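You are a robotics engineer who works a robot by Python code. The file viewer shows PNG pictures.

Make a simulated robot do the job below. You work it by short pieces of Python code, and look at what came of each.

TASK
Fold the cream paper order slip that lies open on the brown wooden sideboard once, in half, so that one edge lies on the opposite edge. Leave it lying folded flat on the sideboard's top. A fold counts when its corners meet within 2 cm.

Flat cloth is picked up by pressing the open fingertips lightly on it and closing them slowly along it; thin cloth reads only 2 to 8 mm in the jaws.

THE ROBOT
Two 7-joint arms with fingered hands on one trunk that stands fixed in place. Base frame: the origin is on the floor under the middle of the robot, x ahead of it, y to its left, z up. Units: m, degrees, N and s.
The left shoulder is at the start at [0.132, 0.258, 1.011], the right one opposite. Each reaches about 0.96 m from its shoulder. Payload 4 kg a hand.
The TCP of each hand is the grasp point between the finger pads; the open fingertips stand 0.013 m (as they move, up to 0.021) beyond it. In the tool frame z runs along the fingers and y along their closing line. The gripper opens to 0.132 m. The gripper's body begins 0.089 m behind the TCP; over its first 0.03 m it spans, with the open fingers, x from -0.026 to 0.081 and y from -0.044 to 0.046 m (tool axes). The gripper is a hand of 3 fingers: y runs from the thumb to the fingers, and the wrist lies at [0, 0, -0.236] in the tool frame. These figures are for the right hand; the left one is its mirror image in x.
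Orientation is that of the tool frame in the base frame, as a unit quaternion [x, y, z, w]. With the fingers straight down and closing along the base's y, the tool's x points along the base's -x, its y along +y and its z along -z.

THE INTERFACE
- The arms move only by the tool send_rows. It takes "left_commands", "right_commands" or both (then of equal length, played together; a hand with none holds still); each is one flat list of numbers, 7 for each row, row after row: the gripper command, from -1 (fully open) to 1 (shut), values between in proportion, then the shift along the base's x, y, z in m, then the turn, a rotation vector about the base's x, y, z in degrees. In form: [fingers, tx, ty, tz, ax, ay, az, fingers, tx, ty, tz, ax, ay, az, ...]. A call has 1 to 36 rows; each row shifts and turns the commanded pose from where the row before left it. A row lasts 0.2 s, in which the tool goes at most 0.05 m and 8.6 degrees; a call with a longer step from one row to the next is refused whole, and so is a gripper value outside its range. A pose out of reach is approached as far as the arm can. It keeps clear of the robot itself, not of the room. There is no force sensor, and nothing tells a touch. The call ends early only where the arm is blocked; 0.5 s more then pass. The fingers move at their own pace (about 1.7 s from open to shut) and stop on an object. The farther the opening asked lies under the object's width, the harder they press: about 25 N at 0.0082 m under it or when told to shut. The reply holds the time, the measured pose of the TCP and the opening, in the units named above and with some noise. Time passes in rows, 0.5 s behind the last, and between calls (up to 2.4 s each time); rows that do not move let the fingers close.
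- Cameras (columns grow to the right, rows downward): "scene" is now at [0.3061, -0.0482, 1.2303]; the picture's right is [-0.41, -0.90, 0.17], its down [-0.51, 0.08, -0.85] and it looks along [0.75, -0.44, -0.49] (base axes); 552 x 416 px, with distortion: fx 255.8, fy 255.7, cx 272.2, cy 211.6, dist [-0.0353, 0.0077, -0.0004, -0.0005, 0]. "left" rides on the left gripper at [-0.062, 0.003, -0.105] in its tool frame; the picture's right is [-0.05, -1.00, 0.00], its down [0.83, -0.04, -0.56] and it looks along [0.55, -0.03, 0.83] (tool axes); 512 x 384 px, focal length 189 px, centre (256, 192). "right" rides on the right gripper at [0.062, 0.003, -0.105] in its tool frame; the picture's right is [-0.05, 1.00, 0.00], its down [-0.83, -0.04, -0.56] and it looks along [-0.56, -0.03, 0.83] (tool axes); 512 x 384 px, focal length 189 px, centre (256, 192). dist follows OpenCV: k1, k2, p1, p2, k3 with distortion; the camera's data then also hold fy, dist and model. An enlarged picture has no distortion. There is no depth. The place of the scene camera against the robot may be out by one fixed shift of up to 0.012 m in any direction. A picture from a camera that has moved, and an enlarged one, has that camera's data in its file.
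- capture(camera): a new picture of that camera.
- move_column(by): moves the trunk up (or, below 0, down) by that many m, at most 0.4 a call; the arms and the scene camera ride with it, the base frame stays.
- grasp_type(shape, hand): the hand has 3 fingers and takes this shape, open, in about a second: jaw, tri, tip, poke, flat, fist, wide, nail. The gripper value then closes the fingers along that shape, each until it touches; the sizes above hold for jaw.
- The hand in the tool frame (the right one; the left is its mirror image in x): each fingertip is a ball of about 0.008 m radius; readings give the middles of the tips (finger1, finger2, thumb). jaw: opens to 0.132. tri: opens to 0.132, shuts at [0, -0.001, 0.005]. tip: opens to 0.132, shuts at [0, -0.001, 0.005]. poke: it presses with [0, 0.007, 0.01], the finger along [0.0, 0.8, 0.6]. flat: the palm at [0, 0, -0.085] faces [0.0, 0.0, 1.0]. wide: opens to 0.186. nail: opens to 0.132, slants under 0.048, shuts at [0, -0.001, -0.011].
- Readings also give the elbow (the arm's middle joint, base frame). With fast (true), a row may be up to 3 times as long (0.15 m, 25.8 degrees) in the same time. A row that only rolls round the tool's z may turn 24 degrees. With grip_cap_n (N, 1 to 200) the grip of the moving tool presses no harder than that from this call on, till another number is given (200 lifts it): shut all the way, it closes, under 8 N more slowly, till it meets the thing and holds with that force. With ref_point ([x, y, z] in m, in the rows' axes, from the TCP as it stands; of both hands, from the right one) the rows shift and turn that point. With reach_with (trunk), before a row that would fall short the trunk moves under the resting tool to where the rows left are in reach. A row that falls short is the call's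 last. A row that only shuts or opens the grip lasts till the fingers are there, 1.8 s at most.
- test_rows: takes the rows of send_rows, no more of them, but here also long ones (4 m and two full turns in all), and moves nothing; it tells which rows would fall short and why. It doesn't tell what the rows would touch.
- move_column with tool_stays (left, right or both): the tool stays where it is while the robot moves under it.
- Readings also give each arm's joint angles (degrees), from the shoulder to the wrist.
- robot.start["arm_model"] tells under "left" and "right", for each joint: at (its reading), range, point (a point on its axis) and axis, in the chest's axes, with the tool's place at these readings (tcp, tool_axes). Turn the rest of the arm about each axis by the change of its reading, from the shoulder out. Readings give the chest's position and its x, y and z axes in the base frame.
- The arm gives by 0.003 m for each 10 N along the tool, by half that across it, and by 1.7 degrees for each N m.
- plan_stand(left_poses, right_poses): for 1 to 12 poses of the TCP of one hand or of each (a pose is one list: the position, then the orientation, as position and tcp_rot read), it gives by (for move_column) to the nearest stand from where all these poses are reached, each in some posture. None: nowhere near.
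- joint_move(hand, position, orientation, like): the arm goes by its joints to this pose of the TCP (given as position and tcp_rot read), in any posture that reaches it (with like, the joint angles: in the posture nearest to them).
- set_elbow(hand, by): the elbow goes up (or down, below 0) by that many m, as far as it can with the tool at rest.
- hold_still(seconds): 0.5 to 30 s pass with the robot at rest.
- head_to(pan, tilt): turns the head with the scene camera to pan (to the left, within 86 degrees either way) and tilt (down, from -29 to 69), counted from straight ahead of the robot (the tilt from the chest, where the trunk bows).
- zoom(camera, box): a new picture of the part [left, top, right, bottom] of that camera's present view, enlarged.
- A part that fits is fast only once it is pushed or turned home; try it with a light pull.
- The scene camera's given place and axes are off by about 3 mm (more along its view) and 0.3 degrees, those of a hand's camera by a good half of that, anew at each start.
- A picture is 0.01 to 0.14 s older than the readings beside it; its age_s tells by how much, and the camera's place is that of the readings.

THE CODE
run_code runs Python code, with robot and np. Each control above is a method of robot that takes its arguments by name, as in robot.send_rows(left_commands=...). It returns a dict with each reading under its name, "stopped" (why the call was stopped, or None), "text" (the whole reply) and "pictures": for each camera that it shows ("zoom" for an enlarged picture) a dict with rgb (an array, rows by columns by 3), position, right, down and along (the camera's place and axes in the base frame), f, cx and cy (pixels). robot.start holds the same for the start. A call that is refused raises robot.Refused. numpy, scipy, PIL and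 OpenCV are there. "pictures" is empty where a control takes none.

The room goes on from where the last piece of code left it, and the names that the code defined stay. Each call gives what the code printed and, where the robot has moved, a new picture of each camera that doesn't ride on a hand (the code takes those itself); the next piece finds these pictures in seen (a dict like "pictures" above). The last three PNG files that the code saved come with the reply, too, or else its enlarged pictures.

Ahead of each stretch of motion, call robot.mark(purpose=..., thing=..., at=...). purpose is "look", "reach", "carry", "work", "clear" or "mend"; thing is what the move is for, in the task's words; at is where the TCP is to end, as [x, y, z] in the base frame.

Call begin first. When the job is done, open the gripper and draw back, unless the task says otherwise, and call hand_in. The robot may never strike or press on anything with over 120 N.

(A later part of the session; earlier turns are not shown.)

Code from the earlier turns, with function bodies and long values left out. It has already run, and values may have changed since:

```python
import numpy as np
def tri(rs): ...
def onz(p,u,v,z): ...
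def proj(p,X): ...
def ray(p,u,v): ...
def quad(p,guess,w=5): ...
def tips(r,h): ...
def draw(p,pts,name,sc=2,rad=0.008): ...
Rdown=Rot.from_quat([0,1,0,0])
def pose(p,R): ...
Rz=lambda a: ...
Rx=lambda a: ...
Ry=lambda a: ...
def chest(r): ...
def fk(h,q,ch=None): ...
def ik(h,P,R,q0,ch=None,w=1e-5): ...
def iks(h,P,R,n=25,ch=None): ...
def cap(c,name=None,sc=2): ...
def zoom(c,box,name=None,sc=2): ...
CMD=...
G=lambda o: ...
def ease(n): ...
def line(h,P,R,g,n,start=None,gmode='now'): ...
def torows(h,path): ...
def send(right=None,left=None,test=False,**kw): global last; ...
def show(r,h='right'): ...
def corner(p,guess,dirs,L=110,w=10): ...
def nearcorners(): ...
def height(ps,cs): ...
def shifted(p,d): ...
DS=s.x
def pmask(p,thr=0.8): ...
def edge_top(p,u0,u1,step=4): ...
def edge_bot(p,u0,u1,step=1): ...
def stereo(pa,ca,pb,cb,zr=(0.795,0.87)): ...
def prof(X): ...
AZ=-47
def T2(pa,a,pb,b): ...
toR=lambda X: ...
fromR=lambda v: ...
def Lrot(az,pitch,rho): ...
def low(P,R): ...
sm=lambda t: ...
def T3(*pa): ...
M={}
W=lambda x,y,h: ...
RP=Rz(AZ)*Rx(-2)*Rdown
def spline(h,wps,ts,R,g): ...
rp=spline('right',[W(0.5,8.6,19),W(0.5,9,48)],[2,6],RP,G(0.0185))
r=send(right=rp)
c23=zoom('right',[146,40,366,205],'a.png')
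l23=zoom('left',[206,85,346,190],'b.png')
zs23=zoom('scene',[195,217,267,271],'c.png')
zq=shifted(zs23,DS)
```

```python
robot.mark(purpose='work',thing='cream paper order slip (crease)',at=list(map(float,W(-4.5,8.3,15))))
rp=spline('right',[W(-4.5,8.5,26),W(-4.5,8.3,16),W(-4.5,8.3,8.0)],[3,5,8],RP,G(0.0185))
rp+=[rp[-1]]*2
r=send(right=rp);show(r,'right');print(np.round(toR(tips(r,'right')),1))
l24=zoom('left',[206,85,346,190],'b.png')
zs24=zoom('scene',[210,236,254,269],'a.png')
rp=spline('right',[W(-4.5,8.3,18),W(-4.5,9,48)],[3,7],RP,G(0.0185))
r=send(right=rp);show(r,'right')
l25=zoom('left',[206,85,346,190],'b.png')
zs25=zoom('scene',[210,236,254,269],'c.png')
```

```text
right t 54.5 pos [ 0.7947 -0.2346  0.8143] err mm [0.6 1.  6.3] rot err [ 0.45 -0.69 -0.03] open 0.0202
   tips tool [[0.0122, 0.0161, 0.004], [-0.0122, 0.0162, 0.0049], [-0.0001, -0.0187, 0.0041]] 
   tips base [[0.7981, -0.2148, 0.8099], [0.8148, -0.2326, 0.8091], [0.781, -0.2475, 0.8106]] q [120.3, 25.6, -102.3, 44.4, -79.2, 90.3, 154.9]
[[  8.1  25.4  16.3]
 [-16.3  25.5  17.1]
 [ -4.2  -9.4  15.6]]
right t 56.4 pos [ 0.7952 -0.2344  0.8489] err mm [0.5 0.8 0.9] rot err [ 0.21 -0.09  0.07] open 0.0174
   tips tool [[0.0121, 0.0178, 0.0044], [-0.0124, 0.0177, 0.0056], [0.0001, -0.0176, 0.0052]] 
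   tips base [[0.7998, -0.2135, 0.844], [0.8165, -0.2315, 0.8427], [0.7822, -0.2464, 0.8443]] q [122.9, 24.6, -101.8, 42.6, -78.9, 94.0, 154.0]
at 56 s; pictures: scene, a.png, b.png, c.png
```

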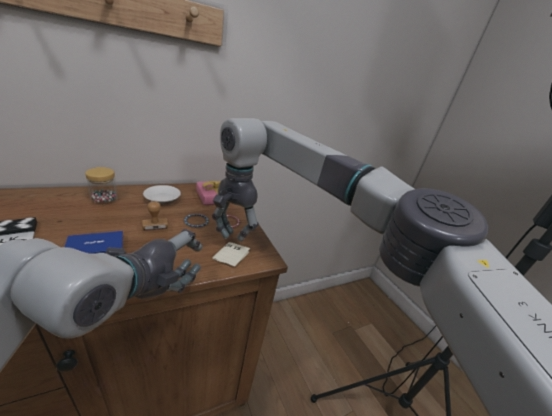

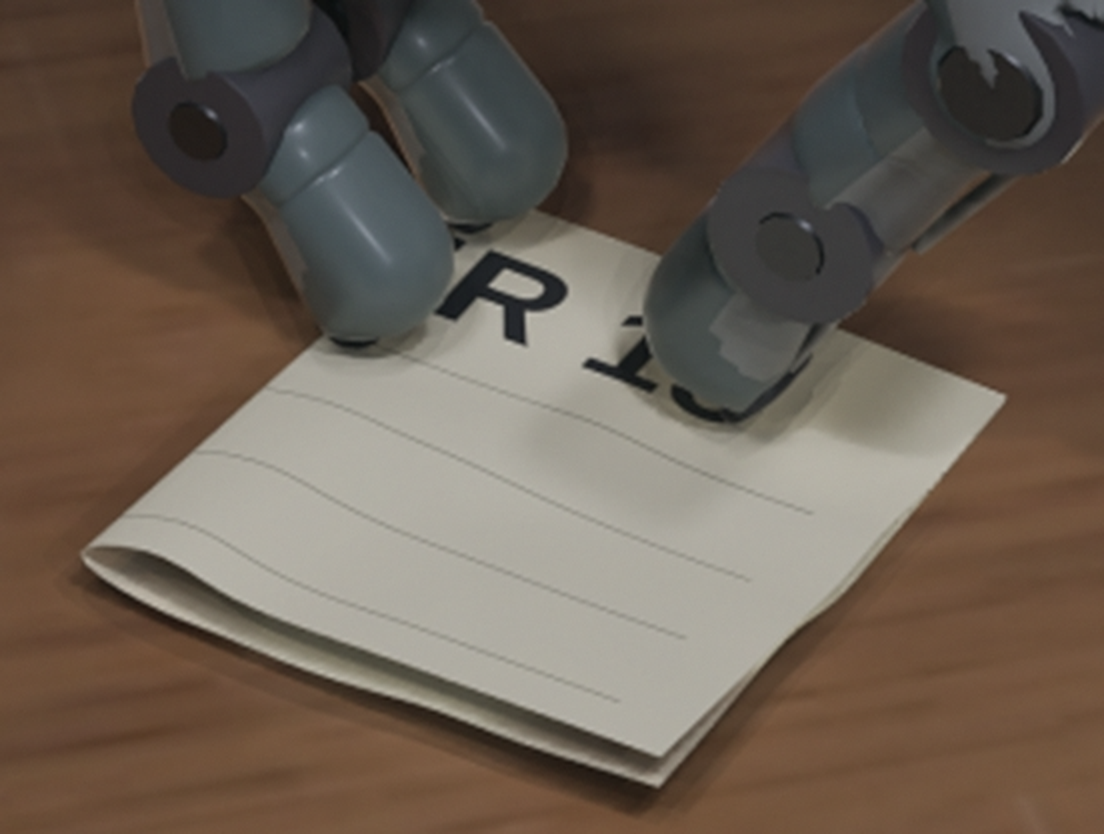

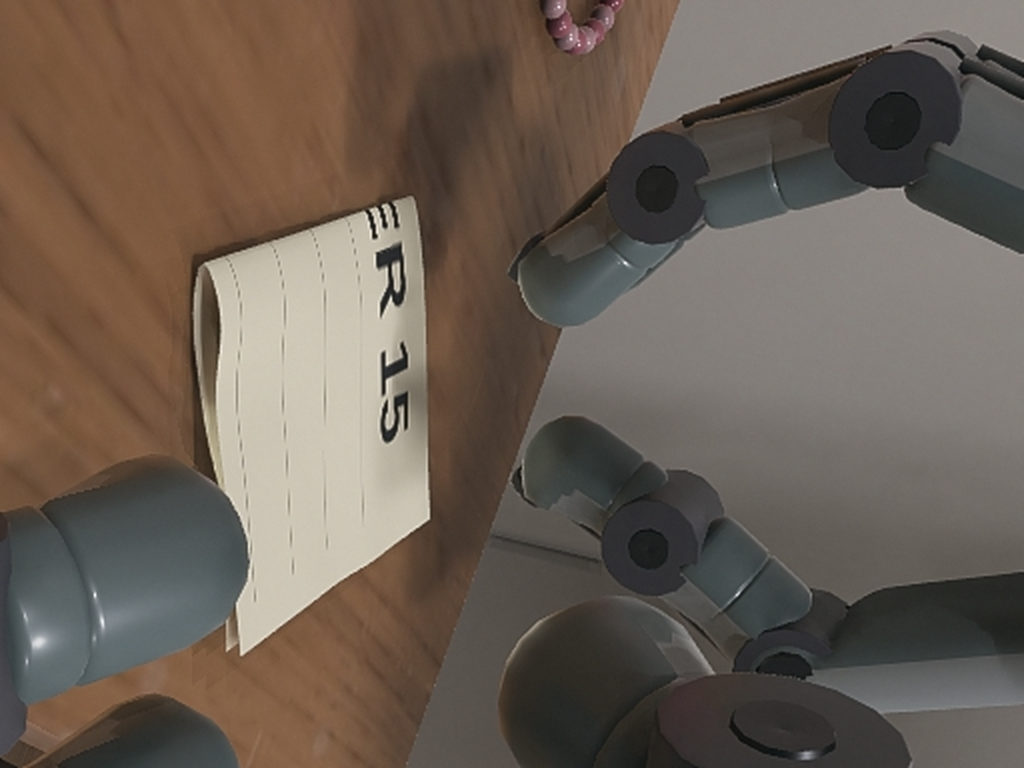

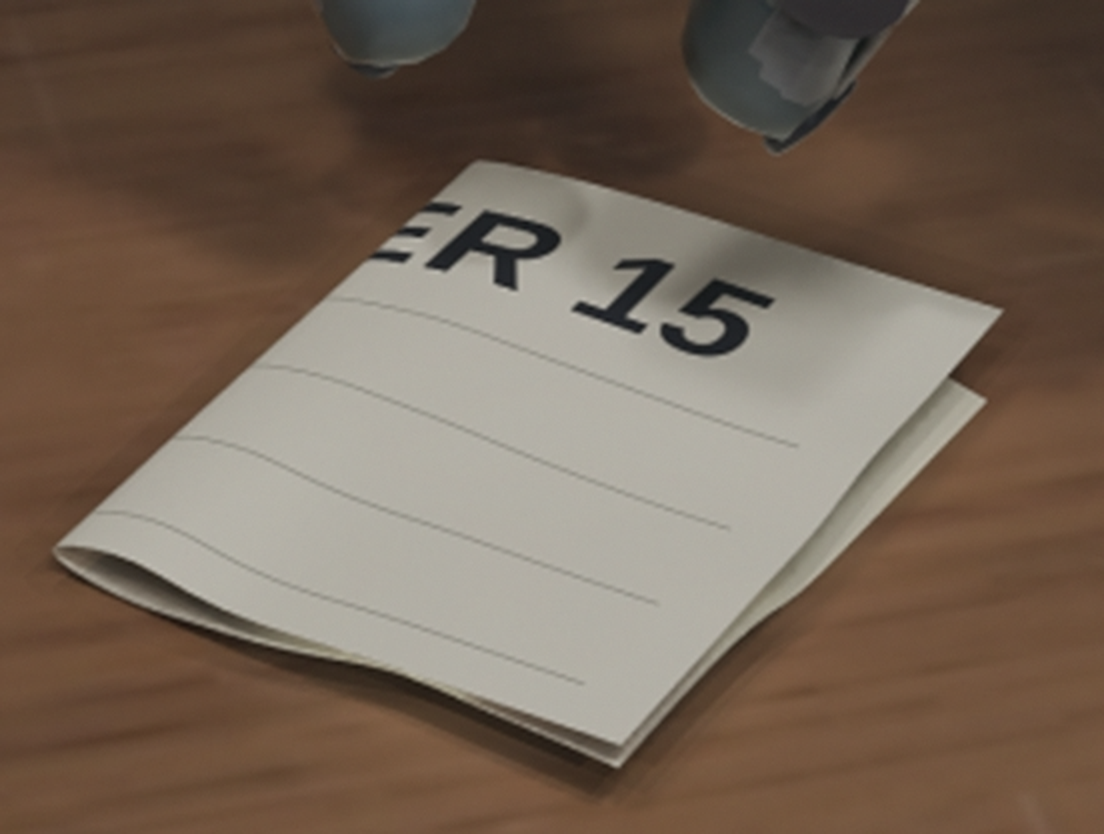

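```python
PR=np.array([0.715,-0.335,0.955]);PL=np.array([0.63,-0.01,0.965])
robot.mark(purpose='clear',thing='cream paper order slip',at=list(map(float,PR)))
n=10
rp=line('right',PR,Rz(-30)*Rdown,-1,n)
z0_=CMD['right'][0][2]
rp=[(np.array([P[0],P[1],z0_+(PR[2]-z0_)*sm((i+1)/(n*0.8))]),R,g) for i,(P,R,g) in enumerate(rp)]
lp=line('left',PL,Lrot(AZ,34,80),-1,n)
lp=[(P,R,g if i>=2 else CMD['left'][2]) for i,(P,R,g) in enumerate(lp)]
tt=send(right=rp,left=lp,test=True)['text'];print(tt)
if tt.startswith('every'):
    r=send(right=rp,left=lp);show(r,'right');show(r,'left')
    zs26=zoom('scene',[210,236,254,269],'a.png')
    c26=cap('right','b.png');l26=cap('left','c.png')
```

```text
every row is in reach
left fingertips at the last pose, as now bent (base frame): [[0.637, 0.005, 0.949], [0.618, -0.009, 0.946], [0.636, -0.022, 0.98]]
right fingertips at the last pose, as now bent (base frame): [[0.713, -0.314, 0.95], [0.734, -0.325, 0.95], [0.706, -0.35, 0.95]]
right t 58.8 pos [ 0.715  -0.3359  0.9565] err mm [ 0.  -0.9  1.5] rot err [ 0.05 -0.25 -0.13] open 0.1319
   tips tool [[0.0124, 0.0738, 0.005], [-0.0119, 0.0737, 0.0046], [-0.0001, -0.0742, 0.0039]] 
   tips base [[0.7413, -0.2658, 0.9517], [0.7623, -0.2781, 0.9522], [0.6779, -0.4001, 0.9524]] q [134.7, 45.4, -100.1, 63.4, -78.7, 102.5, 138.0]
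left t 58.8 pos [ 0.6283 -0.007   0.9652] err mm [-1.7  3.   0.2] rot err [0.12 0.05 0.16] open 0.1315
   tips tool [[-0.0124, 0.0738, 0.0053], [0.0123, 0.0736, 0.0045], [-0.0002, -0.0758, 0.0039]] 
   tips base [[0.6225, 0.0358, 0.9039], [0.6027, 0.0213, 0.9009], [0.6497, -0.0488, 1.0248]] q [71.2, 21.6, -26.3, 117.1, -127.7, 86.6, -2.1]
at 59 s; pictures: scene, a.png, b.png, c.png
```

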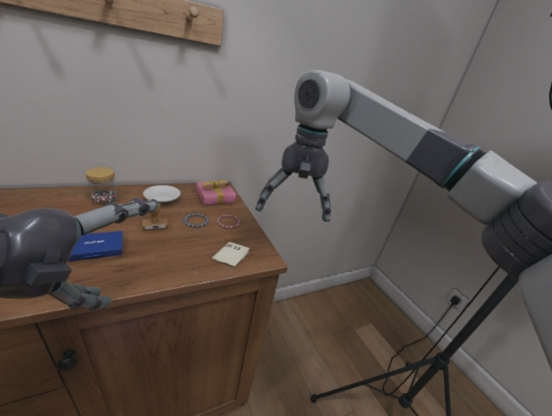

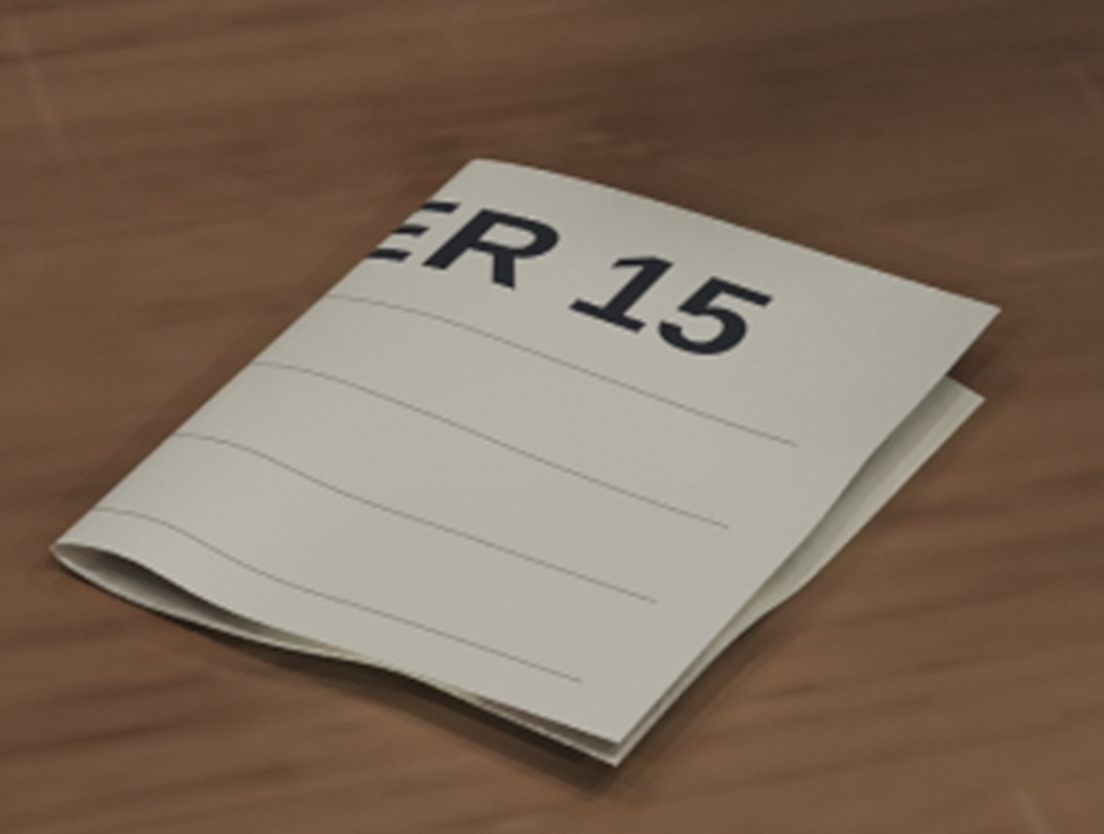

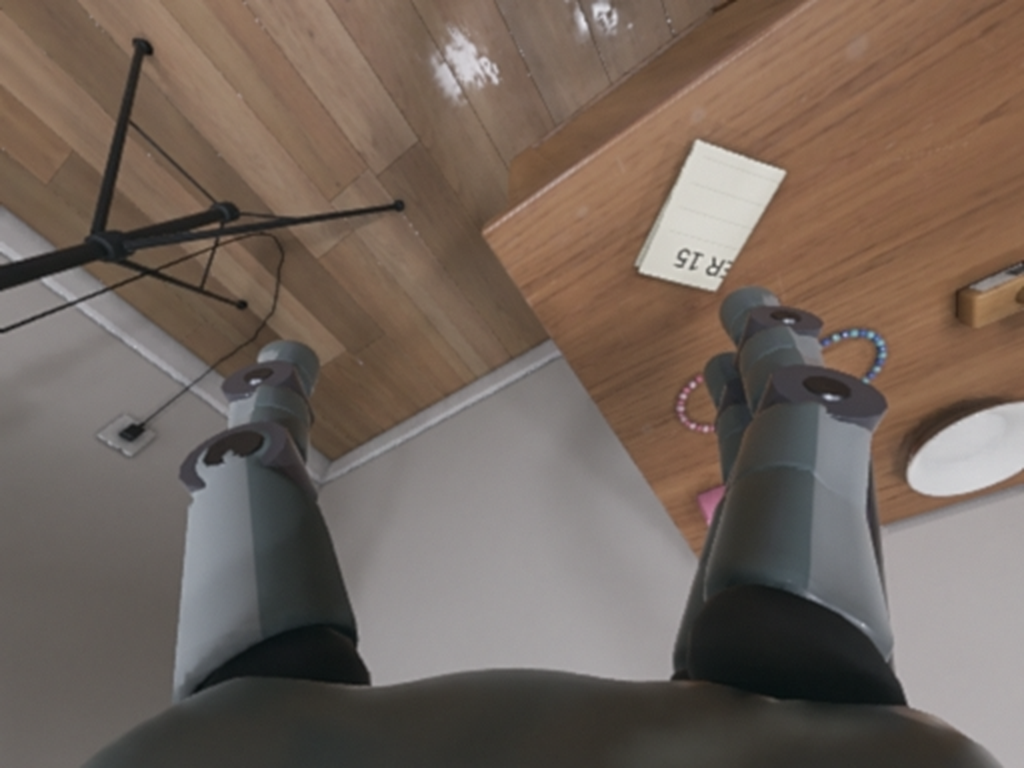

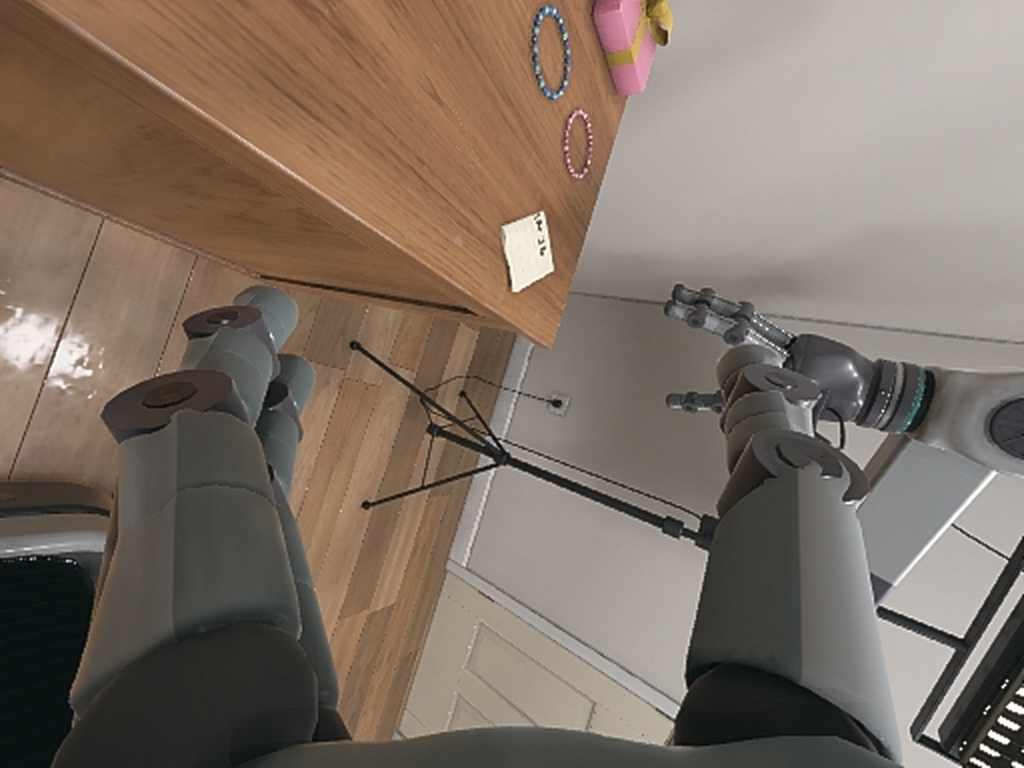

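```python
zq=shifted(zs26,DS)
cz=zoom('right',[305,60,409,152],'a.png')
# each pair of corners stands one over the other: gap from the scene picture along the vertical through the lower corner
for n,lo,hi,z in[('near',(616,766),(621,743),0.806),('far',(986,399),(1002,309),0.800)]:
    B=onz(zq,lo[0]/2,lo[1]/2,z);X,e=tri([ray(zq,hi[0]/2,hi[1]/2),(B,np.array([0,0,1.]))]);print(n,B,X,'gap mm',round(1000*np.linalg.norm(X-B),1),e)
```

```text
near [ 0.7237 -0.218   0.806 ] [ 0.7237 -0.2181  0.8089] gap mm 2.9 [0.0001, 0.0001]
far [ 0.7723 -0.2735  0.8   ] [ 0.7723 -0.2735  0.8119] gap mm 11.9 [0.0001, 0.0001]
at 59 s; pictures: a.png
```

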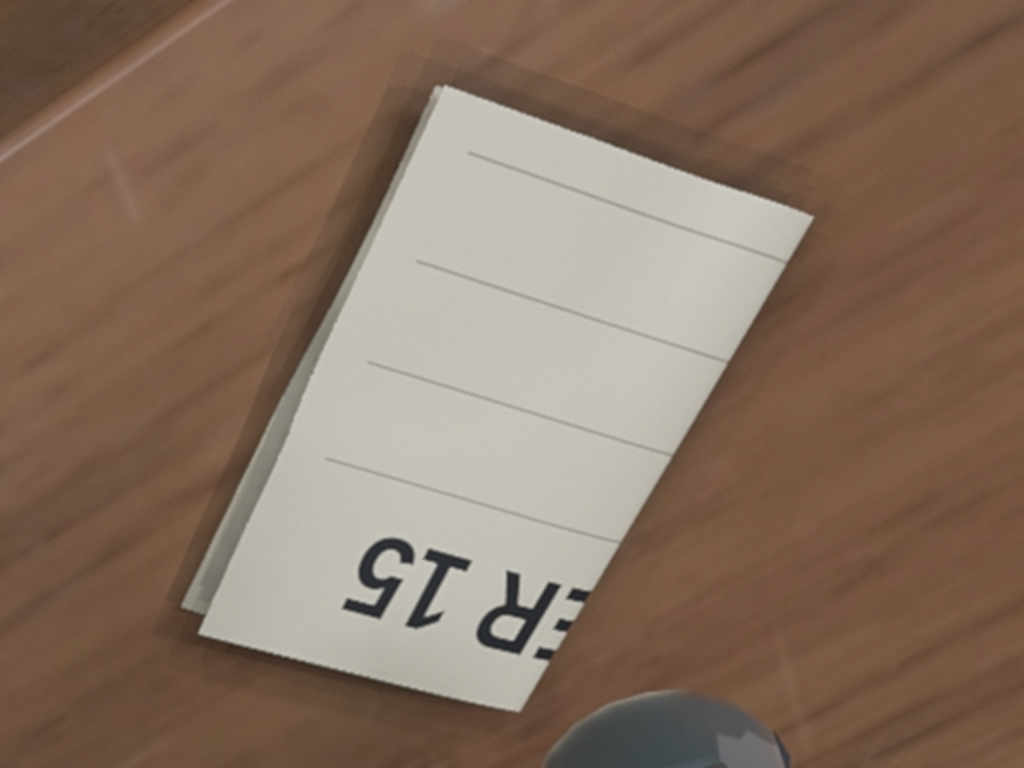

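Request:
hand_in()

```text
Handed in.
```

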